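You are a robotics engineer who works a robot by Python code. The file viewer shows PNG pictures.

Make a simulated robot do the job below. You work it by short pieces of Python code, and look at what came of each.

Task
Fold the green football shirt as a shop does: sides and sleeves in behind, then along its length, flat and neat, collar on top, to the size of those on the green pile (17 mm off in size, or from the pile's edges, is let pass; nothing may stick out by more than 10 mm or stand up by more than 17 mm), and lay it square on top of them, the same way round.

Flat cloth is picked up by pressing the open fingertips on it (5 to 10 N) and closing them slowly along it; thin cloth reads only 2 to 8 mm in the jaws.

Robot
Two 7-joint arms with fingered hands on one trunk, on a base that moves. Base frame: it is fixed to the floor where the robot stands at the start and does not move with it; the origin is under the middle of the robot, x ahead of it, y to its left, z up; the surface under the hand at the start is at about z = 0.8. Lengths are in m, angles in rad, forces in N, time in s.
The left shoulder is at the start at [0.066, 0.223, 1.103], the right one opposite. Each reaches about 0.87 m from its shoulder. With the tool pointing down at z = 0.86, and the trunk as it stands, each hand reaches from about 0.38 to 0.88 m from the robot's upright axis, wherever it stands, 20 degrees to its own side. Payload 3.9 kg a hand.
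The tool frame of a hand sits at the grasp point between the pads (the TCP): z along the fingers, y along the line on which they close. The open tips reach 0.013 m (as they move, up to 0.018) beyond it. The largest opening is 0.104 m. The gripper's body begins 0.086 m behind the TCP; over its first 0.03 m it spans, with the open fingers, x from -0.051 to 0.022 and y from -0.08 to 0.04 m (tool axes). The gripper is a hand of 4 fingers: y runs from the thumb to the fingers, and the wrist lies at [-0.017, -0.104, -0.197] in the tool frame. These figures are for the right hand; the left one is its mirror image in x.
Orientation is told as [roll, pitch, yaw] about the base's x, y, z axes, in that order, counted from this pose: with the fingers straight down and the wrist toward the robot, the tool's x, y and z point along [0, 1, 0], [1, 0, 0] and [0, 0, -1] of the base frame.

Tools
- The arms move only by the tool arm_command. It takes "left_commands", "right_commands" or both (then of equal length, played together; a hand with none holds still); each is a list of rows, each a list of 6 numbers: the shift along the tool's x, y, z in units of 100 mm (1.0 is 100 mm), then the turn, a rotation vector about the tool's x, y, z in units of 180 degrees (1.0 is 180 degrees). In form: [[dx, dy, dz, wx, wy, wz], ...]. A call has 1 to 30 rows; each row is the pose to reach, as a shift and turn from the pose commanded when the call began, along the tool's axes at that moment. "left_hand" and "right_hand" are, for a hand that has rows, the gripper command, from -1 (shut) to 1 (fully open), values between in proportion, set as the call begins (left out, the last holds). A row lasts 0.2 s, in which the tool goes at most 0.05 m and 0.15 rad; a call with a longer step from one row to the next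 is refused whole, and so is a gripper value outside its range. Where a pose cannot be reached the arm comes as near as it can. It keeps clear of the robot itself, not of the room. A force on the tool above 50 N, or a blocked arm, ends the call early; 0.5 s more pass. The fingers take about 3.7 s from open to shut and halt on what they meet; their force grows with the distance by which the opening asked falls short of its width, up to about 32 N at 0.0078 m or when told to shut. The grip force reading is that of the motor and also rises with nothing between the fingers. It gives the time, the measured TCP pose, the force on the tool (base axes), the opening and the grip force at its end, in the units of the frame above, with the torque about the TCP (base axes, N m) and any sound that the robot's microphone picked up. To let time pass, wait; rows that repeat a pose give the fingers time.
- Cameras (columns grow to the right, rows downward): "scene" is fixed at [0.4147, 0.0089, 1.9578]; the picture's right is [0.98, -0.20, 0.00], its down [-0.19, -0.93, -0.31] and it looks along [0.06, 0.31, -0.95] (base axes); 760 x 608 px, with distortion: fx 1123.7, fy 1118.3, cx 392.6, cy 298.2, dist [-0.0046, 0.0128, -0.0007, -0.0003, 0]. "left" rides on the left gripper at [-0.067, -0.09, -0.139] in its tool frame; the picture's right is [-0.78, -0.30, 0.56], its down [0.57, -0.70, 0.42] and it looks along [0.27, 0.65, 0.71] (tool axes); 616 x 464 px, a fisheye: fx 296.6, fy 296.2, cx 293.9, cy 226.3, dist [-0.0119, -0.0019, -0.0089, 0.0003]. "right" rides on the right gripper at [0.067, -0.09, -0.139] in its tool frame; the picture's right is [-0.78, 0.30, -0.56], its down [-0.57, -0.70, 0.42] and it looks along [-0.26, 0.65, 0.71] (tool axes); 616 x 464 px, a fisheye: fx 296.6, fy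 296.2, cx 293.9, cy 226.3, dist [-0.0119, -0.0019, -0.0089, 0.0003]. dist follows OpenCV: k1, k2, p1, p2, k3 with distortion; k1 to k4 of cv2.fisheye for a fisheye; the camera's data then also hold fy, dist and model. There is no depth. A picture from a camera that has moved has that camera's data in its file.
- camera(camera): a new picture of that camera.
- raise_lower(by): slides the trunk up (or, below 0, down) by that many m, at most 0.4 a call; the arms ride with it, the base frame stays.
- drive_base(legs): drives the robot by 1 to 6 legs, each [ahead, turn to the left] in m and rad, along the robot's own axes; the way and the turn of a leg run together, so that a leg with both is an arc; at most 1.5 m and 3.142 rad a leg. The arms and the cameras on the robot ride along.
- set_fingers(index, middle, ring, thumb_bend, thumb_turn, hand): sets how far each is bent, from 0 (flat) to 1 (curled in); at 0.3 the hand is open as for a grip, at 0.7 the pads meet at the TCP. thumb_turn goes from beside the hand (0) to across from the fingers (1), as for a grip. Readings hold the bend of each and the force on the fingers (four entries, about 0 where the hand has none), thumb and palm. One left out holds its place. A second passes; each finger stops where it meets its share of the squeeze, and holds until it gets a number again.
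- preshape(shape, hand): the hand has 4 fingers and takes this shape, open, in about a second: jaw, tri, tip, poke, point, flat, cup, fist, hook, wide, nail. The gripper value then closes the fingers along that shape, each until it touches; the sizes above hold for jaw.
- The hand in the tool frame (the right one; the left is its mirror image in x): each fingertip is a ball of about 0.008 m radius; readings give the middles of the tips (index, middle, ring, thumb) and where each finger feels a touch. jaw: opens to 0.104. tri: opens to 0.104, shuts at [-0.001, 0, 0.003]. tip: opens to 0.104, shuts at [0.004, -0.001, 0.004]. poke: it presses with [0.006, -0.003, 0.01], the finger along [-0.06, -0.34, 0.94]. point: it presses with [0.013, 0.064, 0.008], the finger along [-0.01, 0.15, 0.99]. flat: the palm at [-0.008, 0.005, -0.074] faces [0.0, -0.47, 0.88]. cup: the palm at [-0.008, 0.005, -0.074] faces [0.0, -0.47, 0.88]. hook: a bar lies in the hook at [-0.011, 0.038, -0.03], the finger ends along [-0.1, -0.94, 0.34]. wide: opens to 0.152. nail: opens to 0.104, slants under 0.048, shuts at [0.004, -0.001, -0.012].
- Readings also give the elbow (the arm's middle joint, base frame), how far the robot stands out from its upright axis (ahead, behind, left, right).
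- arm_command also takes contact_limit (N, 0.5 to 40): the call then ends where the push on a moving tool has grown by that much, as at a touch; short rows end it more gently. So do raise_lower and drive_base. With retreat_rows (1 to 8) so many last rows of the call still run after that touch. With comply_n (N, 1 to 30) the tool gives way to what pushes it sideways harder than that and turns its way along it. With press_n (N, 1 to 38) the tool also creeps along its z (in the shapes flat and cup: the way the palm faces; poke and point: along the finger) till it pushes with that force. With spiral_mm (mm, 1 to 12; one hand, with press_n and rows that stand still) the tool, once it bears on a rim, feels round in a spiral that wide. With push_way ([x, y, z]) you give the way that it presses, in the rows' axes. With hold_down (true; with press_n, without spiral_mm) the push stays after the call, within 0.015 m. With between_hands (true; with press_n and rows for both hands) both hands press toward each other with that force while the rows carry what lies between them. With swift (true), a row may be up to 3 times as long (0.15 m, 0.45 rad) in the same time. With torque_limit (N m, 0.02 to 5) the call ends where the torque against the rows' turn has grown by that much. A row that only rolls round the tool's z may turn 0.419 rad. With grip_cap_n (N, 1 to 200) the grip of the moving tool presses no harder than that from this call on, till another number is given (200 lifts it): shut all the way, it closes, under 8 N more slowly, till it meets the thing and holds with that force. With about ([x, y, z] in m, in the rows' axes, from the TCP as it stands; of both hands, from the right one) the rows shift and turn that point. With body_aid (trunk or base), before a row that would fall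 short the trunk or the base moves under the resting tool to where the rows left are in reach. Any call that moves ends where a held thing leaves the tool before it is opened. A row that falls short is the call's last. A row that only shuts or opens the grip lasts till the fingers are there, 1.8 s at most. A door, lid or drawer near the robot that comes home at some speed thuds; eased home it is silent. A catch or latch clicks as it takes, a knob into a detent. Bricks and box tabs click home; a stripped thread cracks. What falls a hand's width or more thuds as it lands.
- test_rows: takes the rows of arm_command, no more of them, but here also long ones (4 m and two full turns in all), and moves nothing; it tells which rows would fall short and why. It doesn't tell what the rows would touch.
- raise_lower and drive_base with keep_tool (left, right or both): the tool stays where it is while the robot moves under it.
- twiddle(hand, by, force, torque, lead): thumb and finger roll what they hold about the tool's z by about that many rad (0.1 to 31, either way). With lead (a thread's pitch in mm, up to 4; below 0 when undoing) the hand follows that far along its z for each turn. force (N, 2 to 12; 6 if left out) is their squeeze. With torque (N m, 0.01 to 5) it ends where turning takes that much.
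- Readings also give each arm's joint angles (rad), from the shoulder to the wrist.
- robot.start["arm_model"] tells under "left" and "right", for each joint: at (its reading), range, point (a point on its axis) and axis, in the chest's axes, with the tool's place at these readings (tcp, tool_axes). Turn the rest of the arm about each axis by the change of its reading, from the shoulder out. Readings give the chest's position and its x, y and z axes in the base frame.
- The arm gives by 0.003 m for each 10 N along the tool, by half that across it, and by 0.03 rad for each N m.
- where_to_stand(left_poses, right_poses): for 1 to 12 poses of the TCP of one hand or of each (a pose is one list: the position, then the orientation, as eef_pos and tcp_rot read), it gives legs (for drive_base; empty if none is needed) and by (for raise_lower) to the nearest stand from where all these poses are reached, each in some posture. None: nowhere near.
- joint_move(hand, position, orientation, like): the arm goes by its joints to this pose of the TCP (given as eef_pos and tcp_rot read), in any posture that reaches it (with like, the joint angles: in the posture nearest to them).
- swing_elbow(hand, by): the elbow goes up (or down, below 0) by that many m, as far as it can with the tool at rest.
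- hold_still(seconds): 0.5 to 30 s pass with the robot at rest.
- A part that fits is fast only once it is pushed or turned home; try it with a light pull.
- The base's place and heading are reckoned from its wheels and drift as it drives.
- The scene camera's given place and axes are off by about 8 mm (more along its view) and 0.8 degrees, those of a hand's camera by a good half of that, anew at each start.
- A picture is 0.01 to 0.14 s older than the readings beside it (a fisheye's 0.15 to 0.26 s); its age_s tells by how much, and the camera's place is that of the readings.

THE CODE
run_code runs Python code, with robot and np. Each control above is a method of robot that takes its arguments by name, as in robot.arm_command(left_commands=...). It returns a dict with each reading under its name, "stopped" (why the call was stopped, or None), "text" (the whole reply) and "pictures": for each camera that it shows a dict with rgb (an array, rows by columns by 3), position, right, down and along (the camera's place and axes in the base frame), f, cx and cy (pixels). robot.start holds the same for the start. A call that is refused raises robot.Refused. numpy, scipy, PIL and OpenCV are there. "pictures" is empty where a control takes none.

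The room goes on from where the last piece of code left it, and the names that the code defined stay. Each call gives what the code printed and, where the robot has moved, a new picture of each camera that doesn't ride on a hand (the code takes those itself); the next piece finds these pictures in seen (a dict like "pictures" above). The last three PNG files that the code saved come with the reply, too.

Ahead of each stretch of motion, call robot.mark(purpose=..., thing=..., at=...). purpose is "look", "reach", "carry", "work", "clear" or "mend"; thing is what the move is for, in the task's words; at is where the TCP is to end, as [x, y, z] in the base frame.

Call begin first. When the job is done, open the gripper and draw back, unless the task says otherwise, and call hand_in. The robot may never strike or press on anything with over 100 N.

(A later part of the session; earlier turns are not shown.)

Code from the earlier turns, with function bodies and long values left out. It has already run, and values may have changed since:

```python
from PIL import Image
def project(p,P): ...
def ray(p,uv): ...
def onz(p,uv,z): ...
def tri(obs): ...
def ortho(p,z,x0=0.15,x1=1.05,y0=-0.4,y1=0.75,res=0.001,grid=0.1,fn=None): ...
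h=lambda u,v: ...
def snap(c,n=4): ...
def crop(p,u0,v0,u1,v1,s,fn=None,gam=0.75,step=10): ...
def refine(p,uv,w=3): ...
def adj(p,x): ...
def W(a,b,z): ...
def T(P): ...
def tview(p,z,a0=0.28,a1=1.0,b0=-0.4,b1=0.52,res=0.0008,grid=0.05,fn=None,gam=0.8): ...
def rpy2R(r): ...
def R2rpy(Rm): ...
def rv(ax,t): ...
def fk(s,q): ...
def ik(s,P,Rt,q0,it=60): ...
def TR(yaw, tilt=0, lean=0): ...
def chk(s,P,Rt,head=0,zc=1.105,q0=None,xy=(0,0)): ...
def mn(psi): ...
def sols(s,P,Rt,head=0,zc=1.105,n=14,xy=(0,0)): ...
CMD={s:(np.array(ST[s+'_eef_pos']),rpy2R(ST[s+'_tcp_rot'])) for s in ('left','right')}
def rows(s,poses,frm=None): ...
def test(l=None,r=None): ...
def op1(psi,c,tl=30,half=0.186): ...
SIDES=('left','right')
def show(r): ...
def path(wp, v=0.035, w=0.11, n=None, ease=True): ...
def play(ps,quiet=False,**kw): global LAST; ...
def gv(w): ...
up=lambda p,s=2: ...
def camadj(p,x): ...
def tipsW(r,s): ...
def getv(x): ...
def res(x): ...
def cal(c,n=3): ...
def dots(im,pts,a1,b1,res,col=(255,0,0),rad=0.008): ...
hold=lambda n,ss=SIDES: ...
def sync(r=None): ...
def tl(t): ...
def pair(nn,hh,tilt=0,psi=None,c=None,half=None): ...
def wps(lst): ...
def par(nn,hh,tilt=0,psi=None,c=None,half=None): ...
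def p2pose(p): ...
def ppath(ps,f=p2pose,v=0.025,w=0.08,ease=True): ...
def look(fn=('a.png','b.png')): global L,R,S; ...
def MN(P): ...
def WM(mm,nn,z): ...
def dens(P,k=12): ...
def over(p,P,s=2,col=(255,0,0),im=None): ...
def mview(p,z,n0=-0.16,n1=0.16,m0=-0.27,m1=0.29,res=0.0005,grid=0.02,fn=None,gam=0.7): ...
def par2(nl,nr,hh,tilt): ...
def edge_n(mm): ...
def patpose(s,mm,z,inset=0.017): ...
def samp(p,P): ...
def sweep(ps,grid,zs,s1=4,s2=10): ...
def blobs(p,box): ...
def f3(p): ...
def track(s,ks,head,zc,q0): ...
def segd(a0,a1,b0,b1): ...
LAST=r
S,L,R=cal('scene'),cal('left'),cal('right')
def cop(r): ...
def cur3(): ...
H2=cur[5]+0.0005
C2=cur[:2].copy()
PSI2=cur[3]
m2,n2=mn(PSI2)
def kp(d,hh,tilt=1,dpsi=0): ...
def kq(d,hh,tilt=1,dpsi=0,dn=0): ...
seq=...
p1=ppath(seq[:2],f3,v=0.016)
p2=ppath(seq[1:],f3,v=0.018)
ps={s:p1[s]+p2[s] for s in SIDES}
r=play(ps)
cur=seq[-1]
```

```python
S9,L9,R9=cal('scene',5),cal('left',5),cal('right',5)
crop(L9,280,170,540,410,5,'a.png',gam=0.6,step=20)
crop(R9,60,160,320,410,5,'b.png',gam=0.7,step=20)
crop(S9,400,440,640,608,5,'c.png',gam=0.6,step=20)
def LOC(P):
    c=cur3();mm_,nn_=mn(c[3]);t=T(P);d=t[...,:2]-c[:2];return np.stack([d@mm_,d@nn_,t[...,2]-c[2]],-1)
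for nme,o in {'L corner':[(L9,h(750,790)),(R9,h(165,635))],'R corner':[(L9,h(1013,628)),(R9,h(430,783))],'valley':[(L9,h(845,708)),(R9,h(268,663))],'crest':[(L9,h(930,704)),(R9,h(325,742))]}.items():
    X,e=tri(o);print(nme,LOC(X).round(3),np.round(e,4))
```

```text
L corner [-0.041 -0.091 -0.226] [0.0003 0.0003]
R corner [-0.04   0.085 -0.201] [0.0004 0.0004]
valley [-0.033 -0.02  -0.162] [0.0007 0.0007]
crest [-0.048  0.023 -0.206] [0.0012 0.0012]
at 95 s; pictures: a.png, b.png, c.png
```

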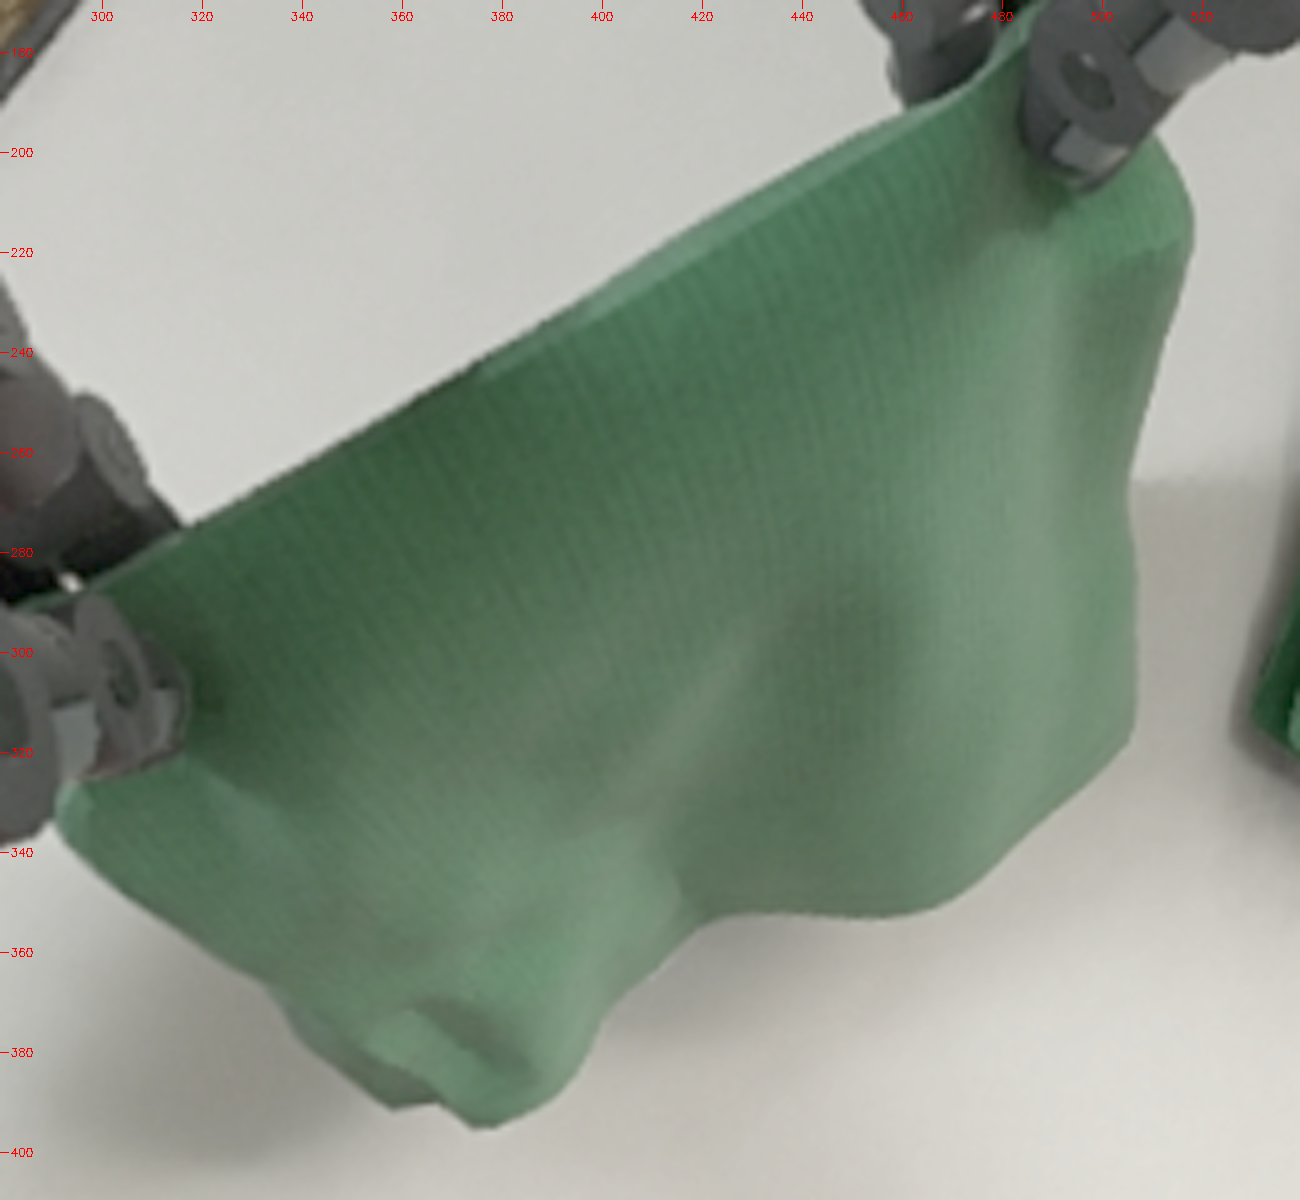

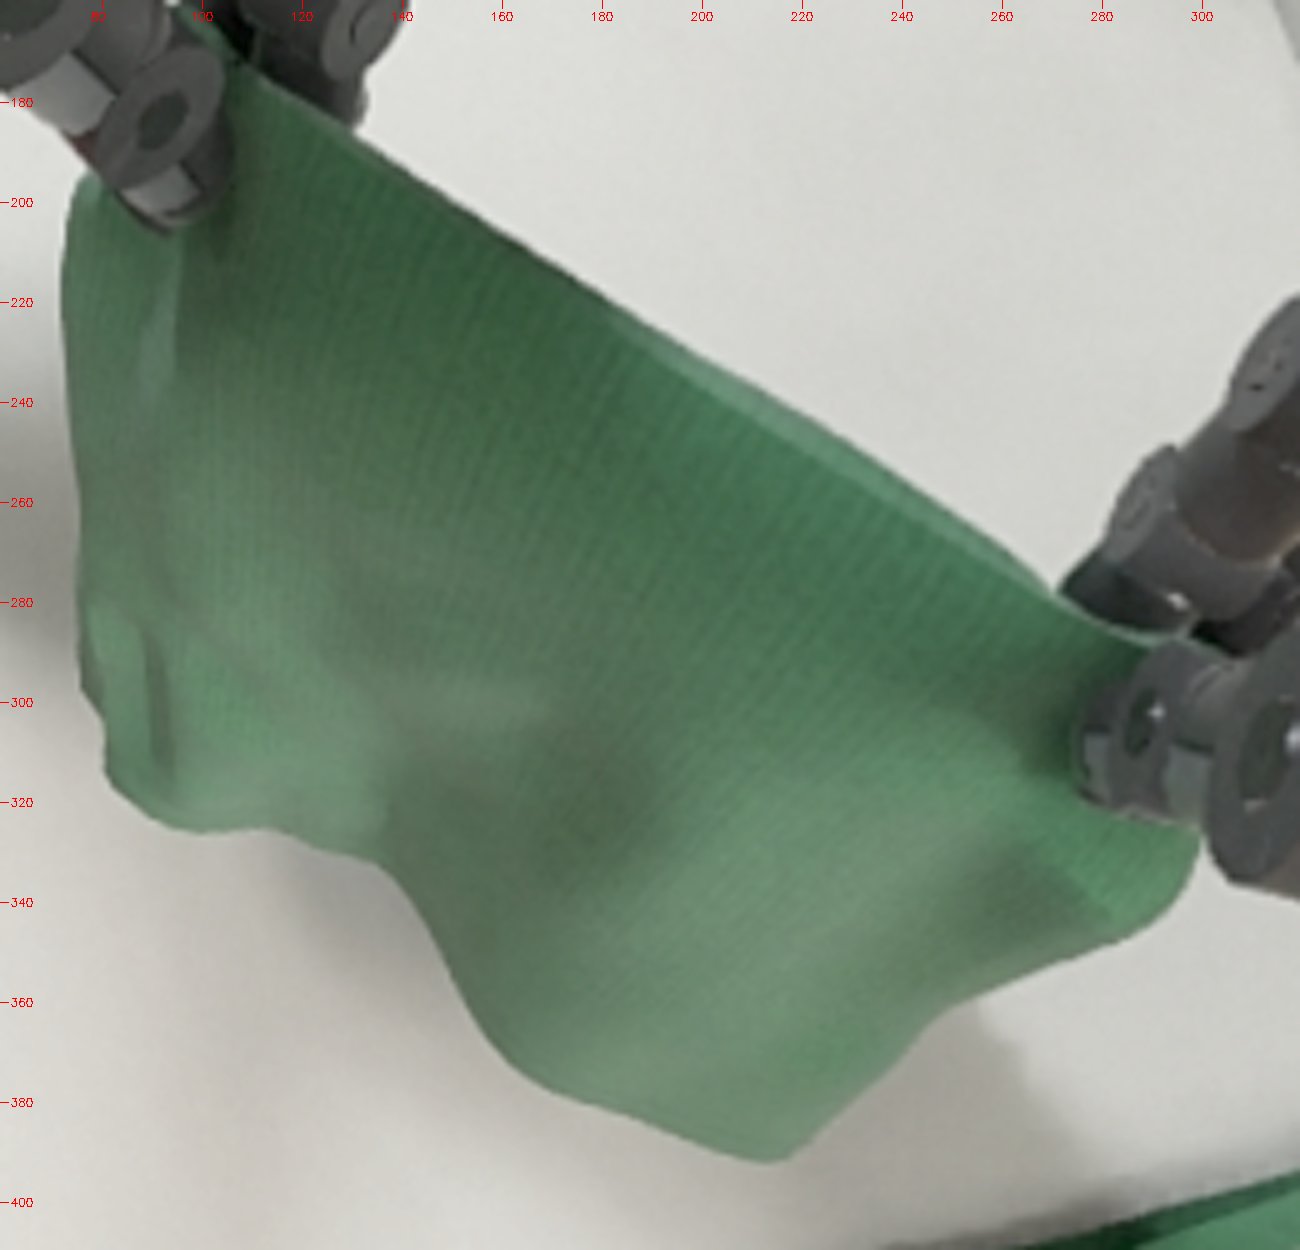

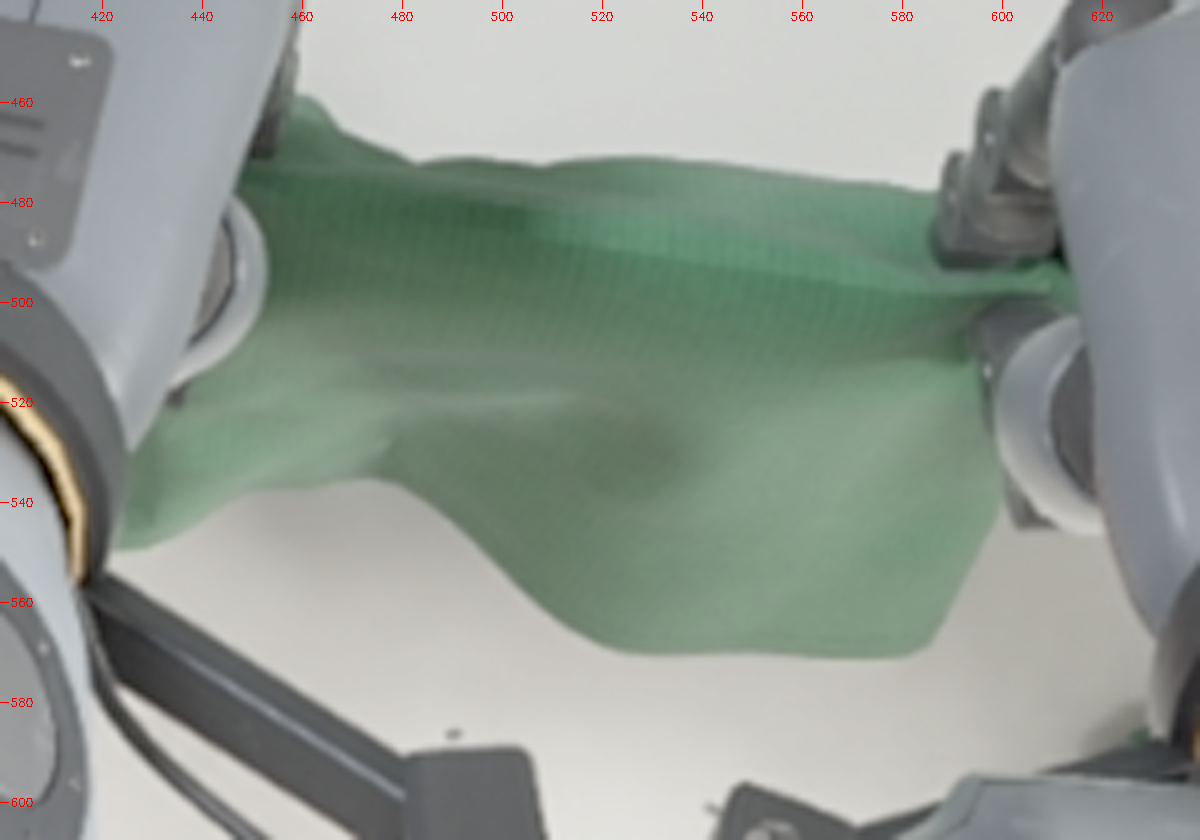

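```python
sync();cur=cur3();cur[4]=5;print(cur)
dt_=-19.
def rotk(k,deg):
    k=k.copy();k[:2]=(rv([0,0,1],np.radians(deg))@np.r_[k[:2],0])[:2];k[3]+=deg;return k
PB=-0.198
aft=np.r_[0.75,PB,1.09,-2,25,H2]
bef=rotk(aft,-dt_)
qq={s:np.array(LAST[s+'_joint angles']) for s in SIDES}
lay=[aft,np.r_[0.86,PB,1.07,-2,35,H2],np.r_[0.86,PB,1.04,-2,35,H2],np.r_[0.78,PB,1.0,-2,35,H2],np.r_[0.7,PB,0.94,-2,38,H2],np.r_[0.62,PB,0.875,-2,40,H2],np.r_[0.57,PB,0.9,-2,35,H2]]
for s in SIDES:
    q=track(s,[(cur+bef)/2,bef],16.2,1.105,qq[s])[-1][3]
    print(s,[f'{o[1]:.2f}j{o[2]}'+(f'!{o[0]*1000:.0f}' if o[0]>0.002 else '') for o in track(s,lay,16.2+dt_,1.105,q)])
ps=ppath([cur,bef],f3,v=0.025,w=0.07)
print(len(ps['left']),tl(test(ps['left'],ps['right'])))
```

```text
[5.44050059e-01 5.74444794e-03 1.06815000e+00 5.65768301e+01
 5.00000000e+00 6.75745884e-02]
left ['0.93j4', '0.98j3', '1.04j4', '0.96j6', '0.76j6', '0.58j6', '0.45j6']
right ['1.12j4', '0.58j4', '0.59j4', '1.08j2', '0.89j4', '0.69j4', '0.44j4']
14 every row is in reach
at 95 s; pictures: scene
```

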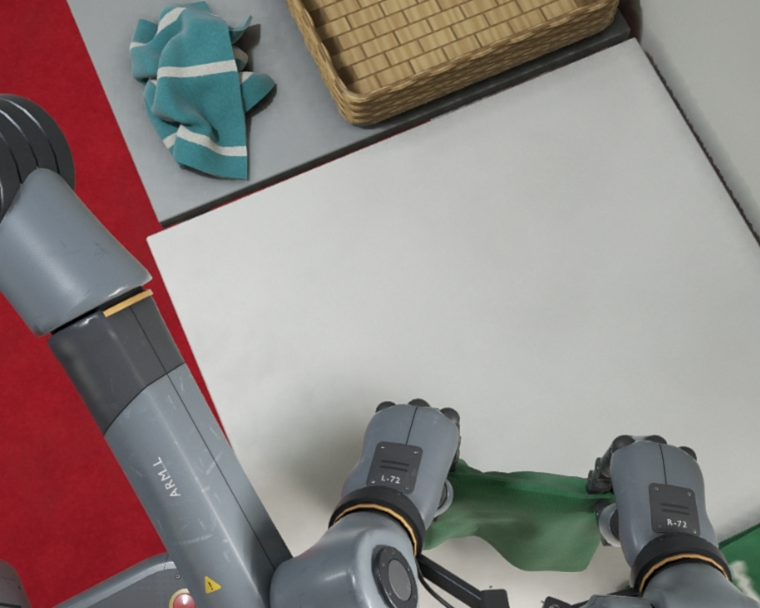

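```python
robot.mark(purpose='carry',thing='green football shirt',at=list(f3(aft)['left'][0]))
r=play(ps);cur=bef
Sb=cal('scene',3);Lb=cal('left',3);Rb_=cal('right',3)
r=robot.drive_base(legs=[[0,float(np.radians(dt_))]]);LAST=r;sync();show(r);print(r['text'].split('\n')[-5:])
cur=cur3();cur[4]=25;print(cur,r['left_joint angles'],r['right_joint angles'])
look()
Image.fromarray((255*(up(Sb)/255.)**0.75).astype(np.uint8)).save('c.png')
```

```text
t 98.5 stopped None
left [0.754  0.1206 1.0902] rot [ -8.4 -25.4  29.7] F [0.4, -0.2, -0.2] w 0.0 g 32.3 ff [0.0, 0.1, 0.0, 0.1, 0.1, 0.1]
right [ 0.7931 -0.0069  1.09  ] rot [  7.6 -24.9  29.6] F [-0.1, 0.1, -0.5] w 0.0 g 31.8 ff [0.1, 0.0, 0.0, 0.1, 0.0, 0.0]
t 101.5 stopped None
left [ 0.7538 -0.1246  1.0907] rot [ -8.4 -25.2  10.9] F [0.3, -0.5, -0.1] w 0.0 g 32.5 ff [0.0, 0.1, 0.0, 0.0, 0.0, 0.0]
right [ 0.75   -0.2575  1.0897] rot [  7.6 -24.8  11.2] F [-0.1, 0.0, -0.2] w 0.0 g 32.4 ff [0.1, 0.0, 0.0, 0.1, 0.1, 0.0]
['trunk travel left (down, up): [-0.556, 0.384]', 'robot x, y, heading: [-0.0027, -0.0014, -0.036]', 'stands out: [0.83, 0.24, 0.4, 0.41]', 'chest position: [0.0006, -0.0006, 1.1062]', 'chest axes: [[0.9993, -0.0378, -0.0004], [0.0378, 0.9993, 0.0006], [0.0003, -0.0006, 1.0]]']
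[ 0.75189742 -0.19102498  1.0902     -1.60256297 25.          0.06646492] [1.981, 0.892, -1.895, 1.606, 0.873, -0.923, 1.792] [1.412, 0.812, -1.072, 1.396, 0.918, -0.812, 0.862]
at 104 s; pictures: scene, a.png, b.png, c.png
```

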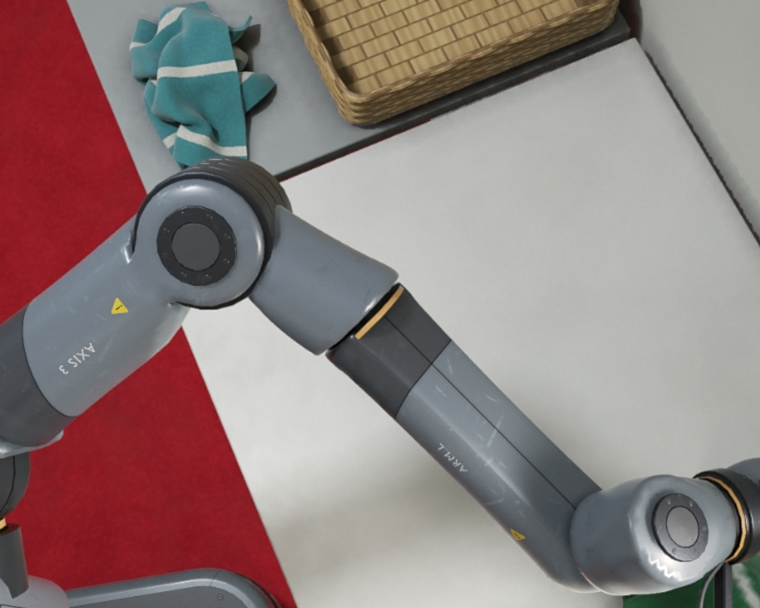

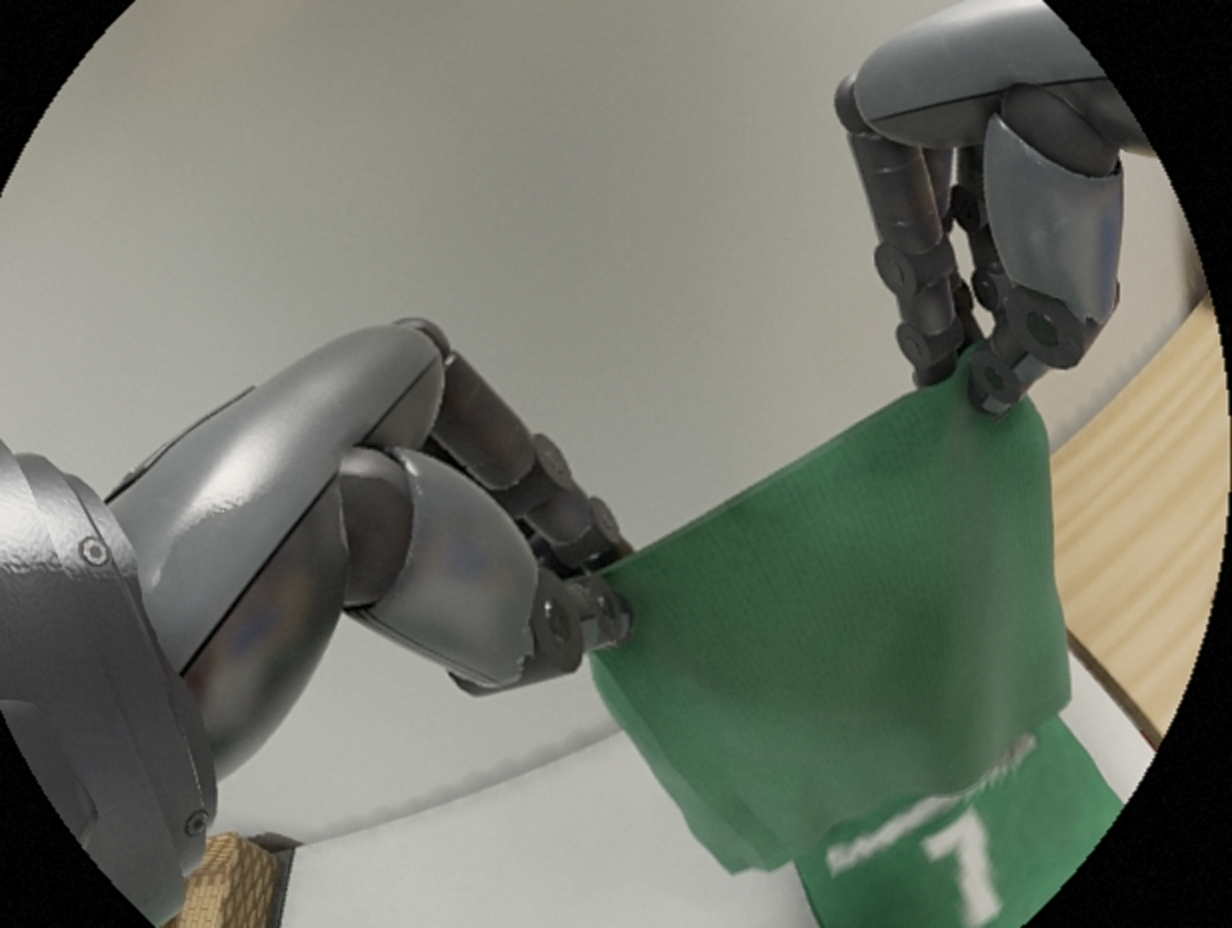

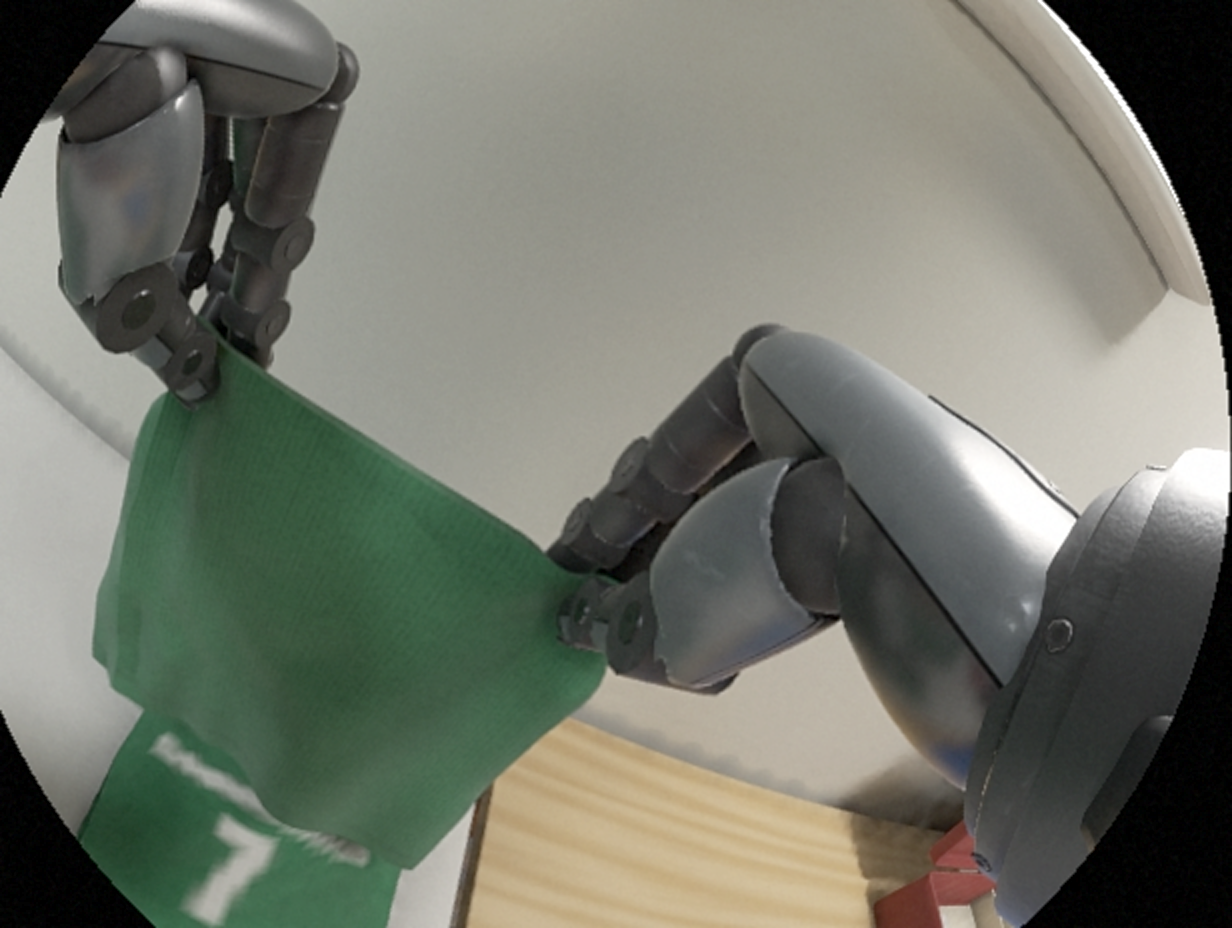

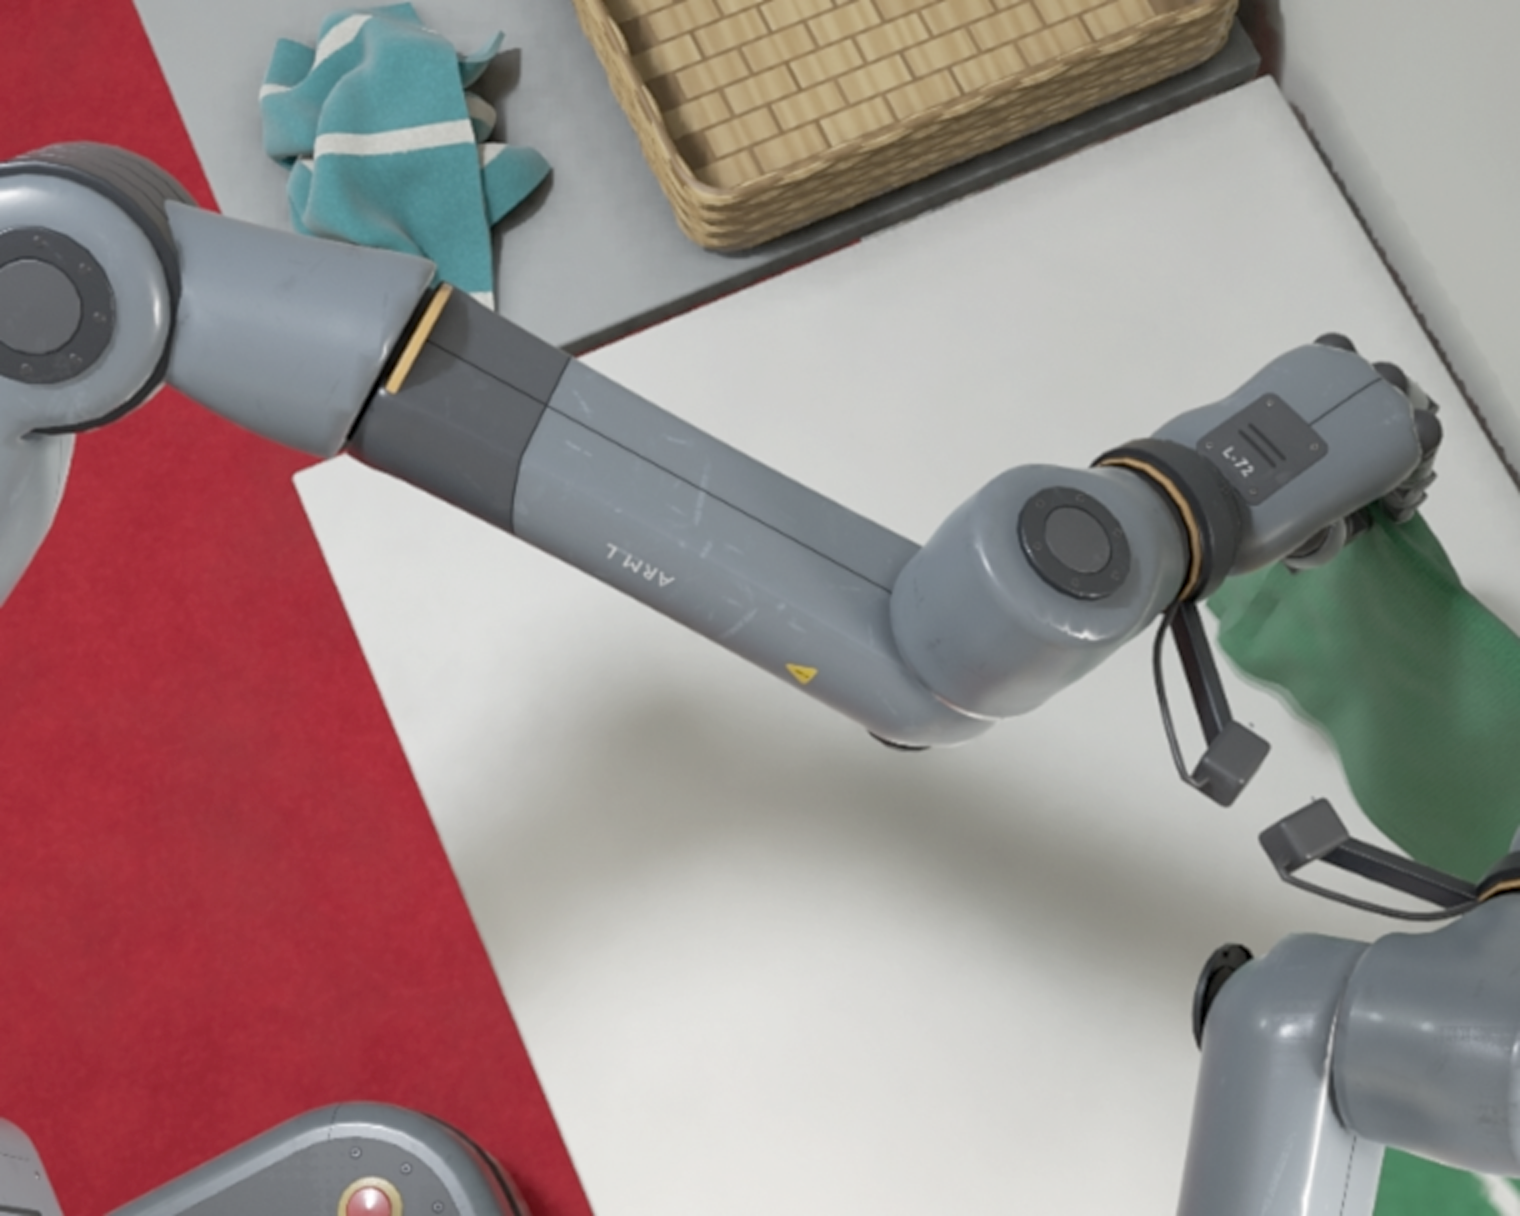

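```python
L10,R10=cal('left',5),cal('right',5)
for nme,o in {'L corner':[(L10,h(731,873)),(R10,h(93,655))],'L lobe':[(L10,h(770,870)),(R10,h(113,689))],'R corner':[(L10,h(1070,700)),(R10,h(412,869))],'pbarL':[(L10,h(832,860)),(R10,h(157,743))],'pbarR':[(L10,h(1033,742)),(R10,h(366,857))],'p7top':[(L10,h(925,845)),(R10,h(226,816))]}.items():
    X,e=tri(o);print(nme,T(X).round(3),LOC(X).round(3),np.round(e,4))
Image.fromarray(np.hstack([tview(c,0.84,0.58,0.96,-0.33,-0.06,0.0004,grid=0.02) for c in (L10,R10)])).save('a.png')
print('wall',T(onz(L10,h(450,795),0.804)),T(onz(R10,h(60,400),0.804)))
```

```text
L corner [ 0.731 -0.088  0.903] [-0.024 -0.102 -0.187] [0.0014 0.0014]
L lobe [ 0.724 -0.106  0.899] [-0.03  -0.084 -0.192] [0.0009 0.0009]
R corner [ 0.72  -0.28   0.891] [-0.03   0.089 -0.199] [0.002 0.002]
pbarL [ 0.727 -0.133  0.864] [-0.027 -0.058 -0.226] [0.0009 0.0009]
pbarR [ 0.728 -0.261  0.854] [-0.022  0.071 -0.237] [0.0034 0.0034]
p7top [ 0.717 -0.181  0.838] [-0.036 -0.009 -0.252] [0.0031 0.0031]
wall [0.94282799 0.19050542 0.804     ] [0.95020822 0.16422066 0.804     ]
at 109 s; pictures: a.png
```

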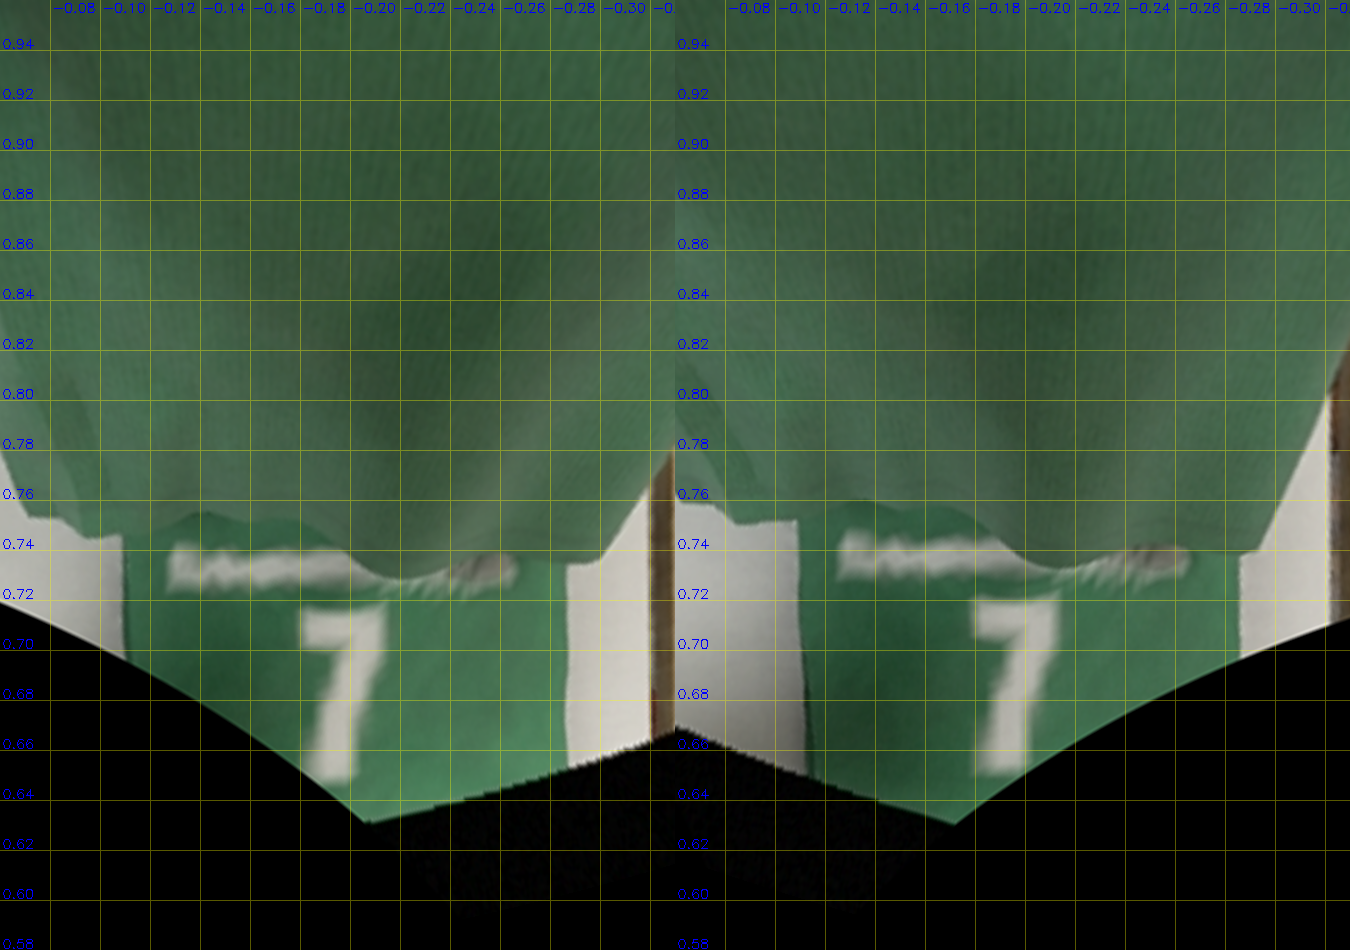

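```python
def f4(p):
    o=f3(p[:6]); return {s:(o[s][0]+np.array([0,0,(-1 if s=='left' else 1)*p[6]/2]),o[s][1]) for s in SIDES}
H2=0.0672;PB=-0.199
def k4(a,z,psi,tilt,dz,b=None): return np.r_[a,PB if b is None else b,z,psi,tilt,H2,dz]
c0=np.r_[cur,-0.001]
s1=[c0,k4(0.84,1.08,-0.5,30,0.004),k4(0.868,1.05,0,35,0.005),k4(0.868,1.032,0,35,0.005)]
s2=[s1[-1],k4(0.845,1.02,-0.3,35,0.005),k4(0.80,0.998,-0.8,35,0.004)]
s3=[s2[-1],k4(0.75,0.968,-1.3,36,0.003),k4(0.70,0.935,-1.7,38,0.002),k4(0.66,0.903,-2,40,0.001),k4(0.63,0.88,-2,40,0)]
p1=ppath(s1,f4,v=0.02);p2=ppath(s2,f4,v=0.012);p3=ppath(s3,f4,v=0.025)
ps={s:p1[s]+p2[s] for s in SIDES}
print(len(ps['left']),len(p3['left']),tl(test(ps['left']+p3['left'],ps['right']+p3['right'])))
```

```text
19 11 every row is in reach
at 109 s; pictures: scene
```

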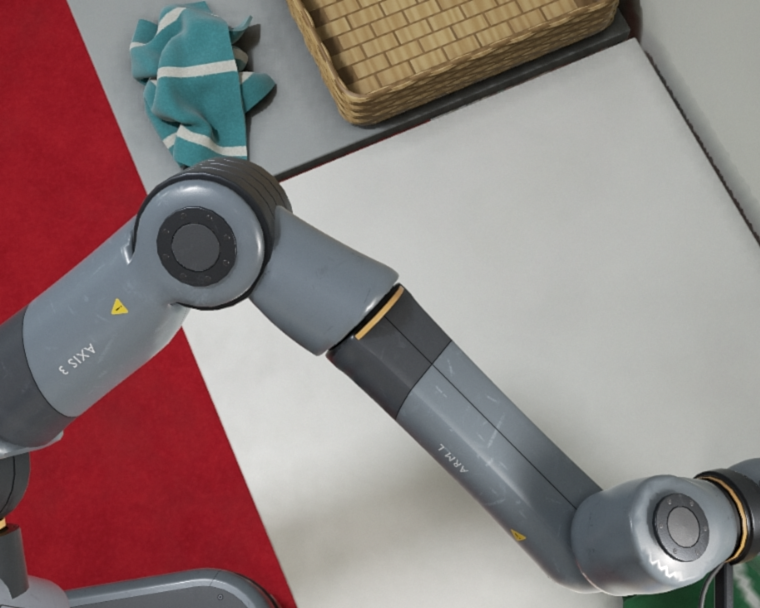

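```python
robot.mark(purpose='carry',thing='green football shirt',at=list(ps['left'][-1][0]))
r=play(p1,quiet=True)
Lq,Rq=cal('left',2),cal('right',2)
r=play(p2);cur=s2[-1]
print(r['left_joint angles'],r['right_joint angles'])
look()
Image.fromarray(np.hstack([(255*(c['rgb']/255.)**0.7).astype(np.uint8) for c in (Lq,Rq)])).save('c.png')
```

```text
t 115.5 stopped None
left [ 0.8011 -0.1304  0.9956] rot [ -7.9 -34.9  11.6] F [0.4, -0.6, -0.3] w 0.0 g 32.0 ff [0.0, 0.0, 0.0, 0.0, 0.0, 0.0]
right [ 0.7994 -0.2665  1.0003] rot [  7.9 -35.   11.5] F [0.0, 0.1, 0.0] w 0.0 g 32.1 ff [0.1, 0.0, 0.0, 0.2, 0.1, 0.0]
[1.754, 0.749, -1.965, 1.415, 0.424, -0.885, 2.1] [1.162, 0.597, -0.946, 1.168, 0.499, -0.513, 0.897]
at 116 s; pictures: scene, a.png, b.png, c.png
```

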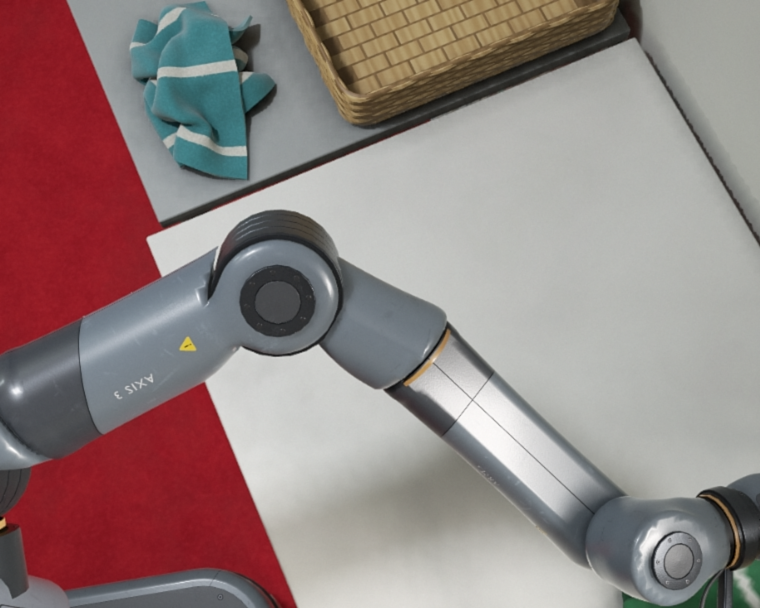

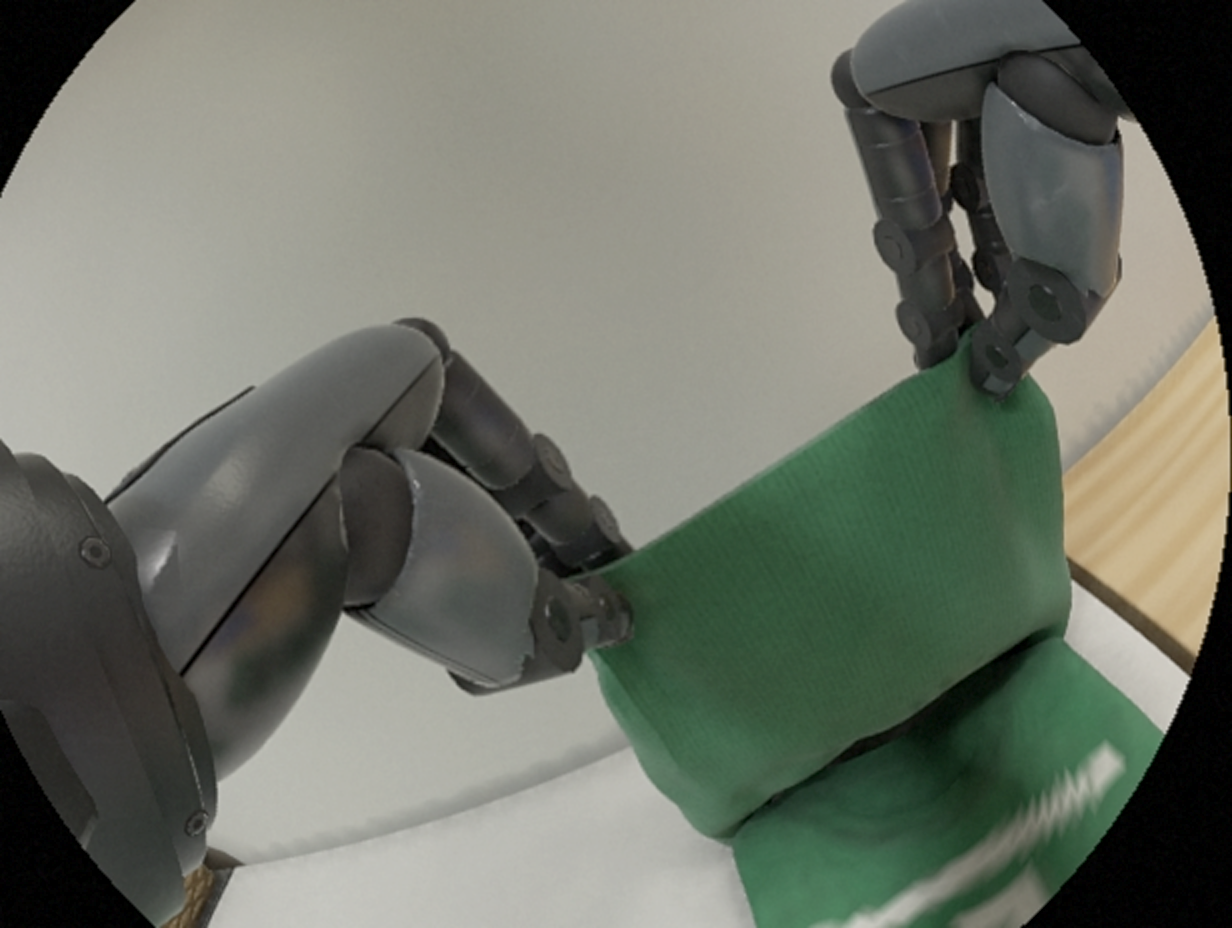

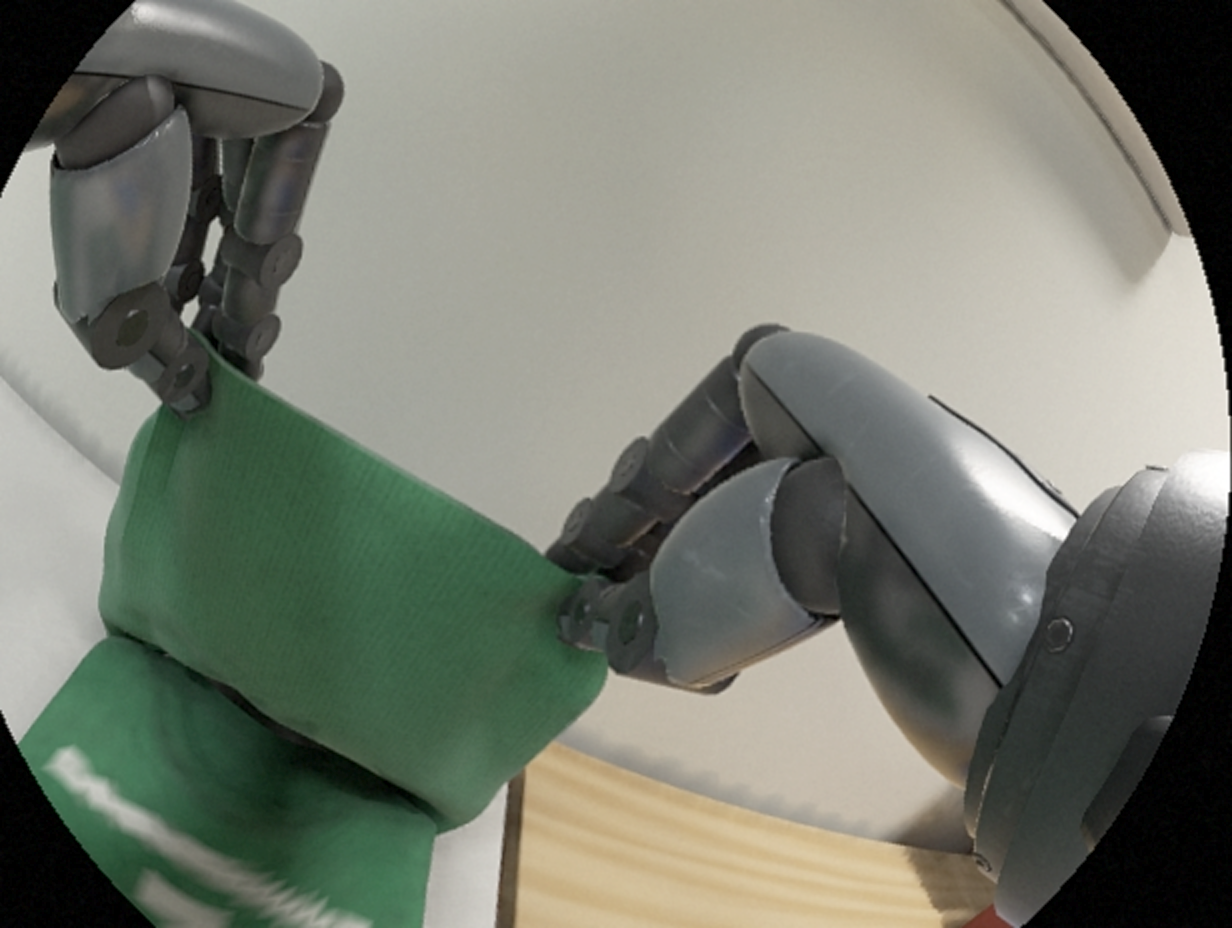

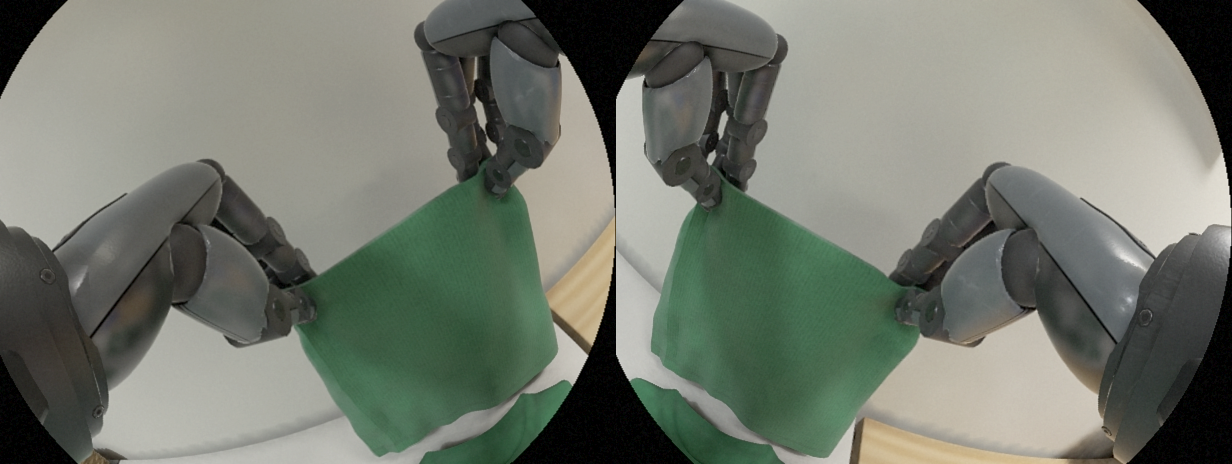

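```python
def ona(p,uv,a):
    d=T(ray(p,uv));o=T(p['position']);return o+d*(a-o[0])/d[0]
for nme,p,uv in [('Ledge L',L,(660,790)),('Ledge R',R,(101,600)),('Redge L',L,(1071,600)),('Redge R',R,(492,805)),('pileL L',L,(735,850)),('pileL R',R,(104,640)),('pileR L',L,(1063,640)),('pileR R',R,(436,830))]:
    print(nme,ona(p,h(*uv),0.795).round(3))
tgt=k4(0.66,0.903,-2,40,0.001)
ps=ppath([cur,k4(0.75,0.968,-1.3,36,0.003),k4(0.70,0.935,-1.7,38,0.002),tgt],f4,v=0.013)
robot.mark(purpose='carry',thing='green football shirt',at=list(ps['left'][-1][0]))
r=play(ps);cur=tgt
print(r['left_joint angles'],r['right_joint angles'],r['left_elbow'],r['right_elbow'])
look()
```

```text
Ledge L [ 0.795 -0.104  0.905]
Ledge R [ 0.795 -0.112  0.879]
Redge L [ 0.795 -0.284  0.874]
Redge R [ 0.795 -0.29   0.891]
pileL L [ 0.795 -0.109  0.845]
pileL R [ 0.795 -0.115  0.856]
pileR L [ 0.795 -0.277  0.854]
pileR R [ 0.795 -0.279  0.859]
t 120.5 stopped None
left [ 0.663  -0.1302  0.9023] rot [ -7.8 -40.   10.2] F [0.6, -0.4, -0.2] w 0.0 g 32.1 ff [0.1, 0.0, 0.1, 0.0, 0.0, 0.0]
right [ 0.6583 -0.2649  0.9042] rot [  7.9 -40.   10.8] F [0.0, -0.3, -0.2] w 0.0 g 31.7 ff [0.0, 0.0, 0.1, 0.0, 0.0, 0.0]
[1.646, 0.775, -2.047, 1.847, 0.096, -1.319, 2.389] [0.553, 0.724, -0.74, 1.733, -0.115, -0.548, 1.166] [0.3719, 0.3041, 1.1629] [0.2271, -0.3931, 0.9261]
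at 121 s; pictures: scene, a.png, b.png
```

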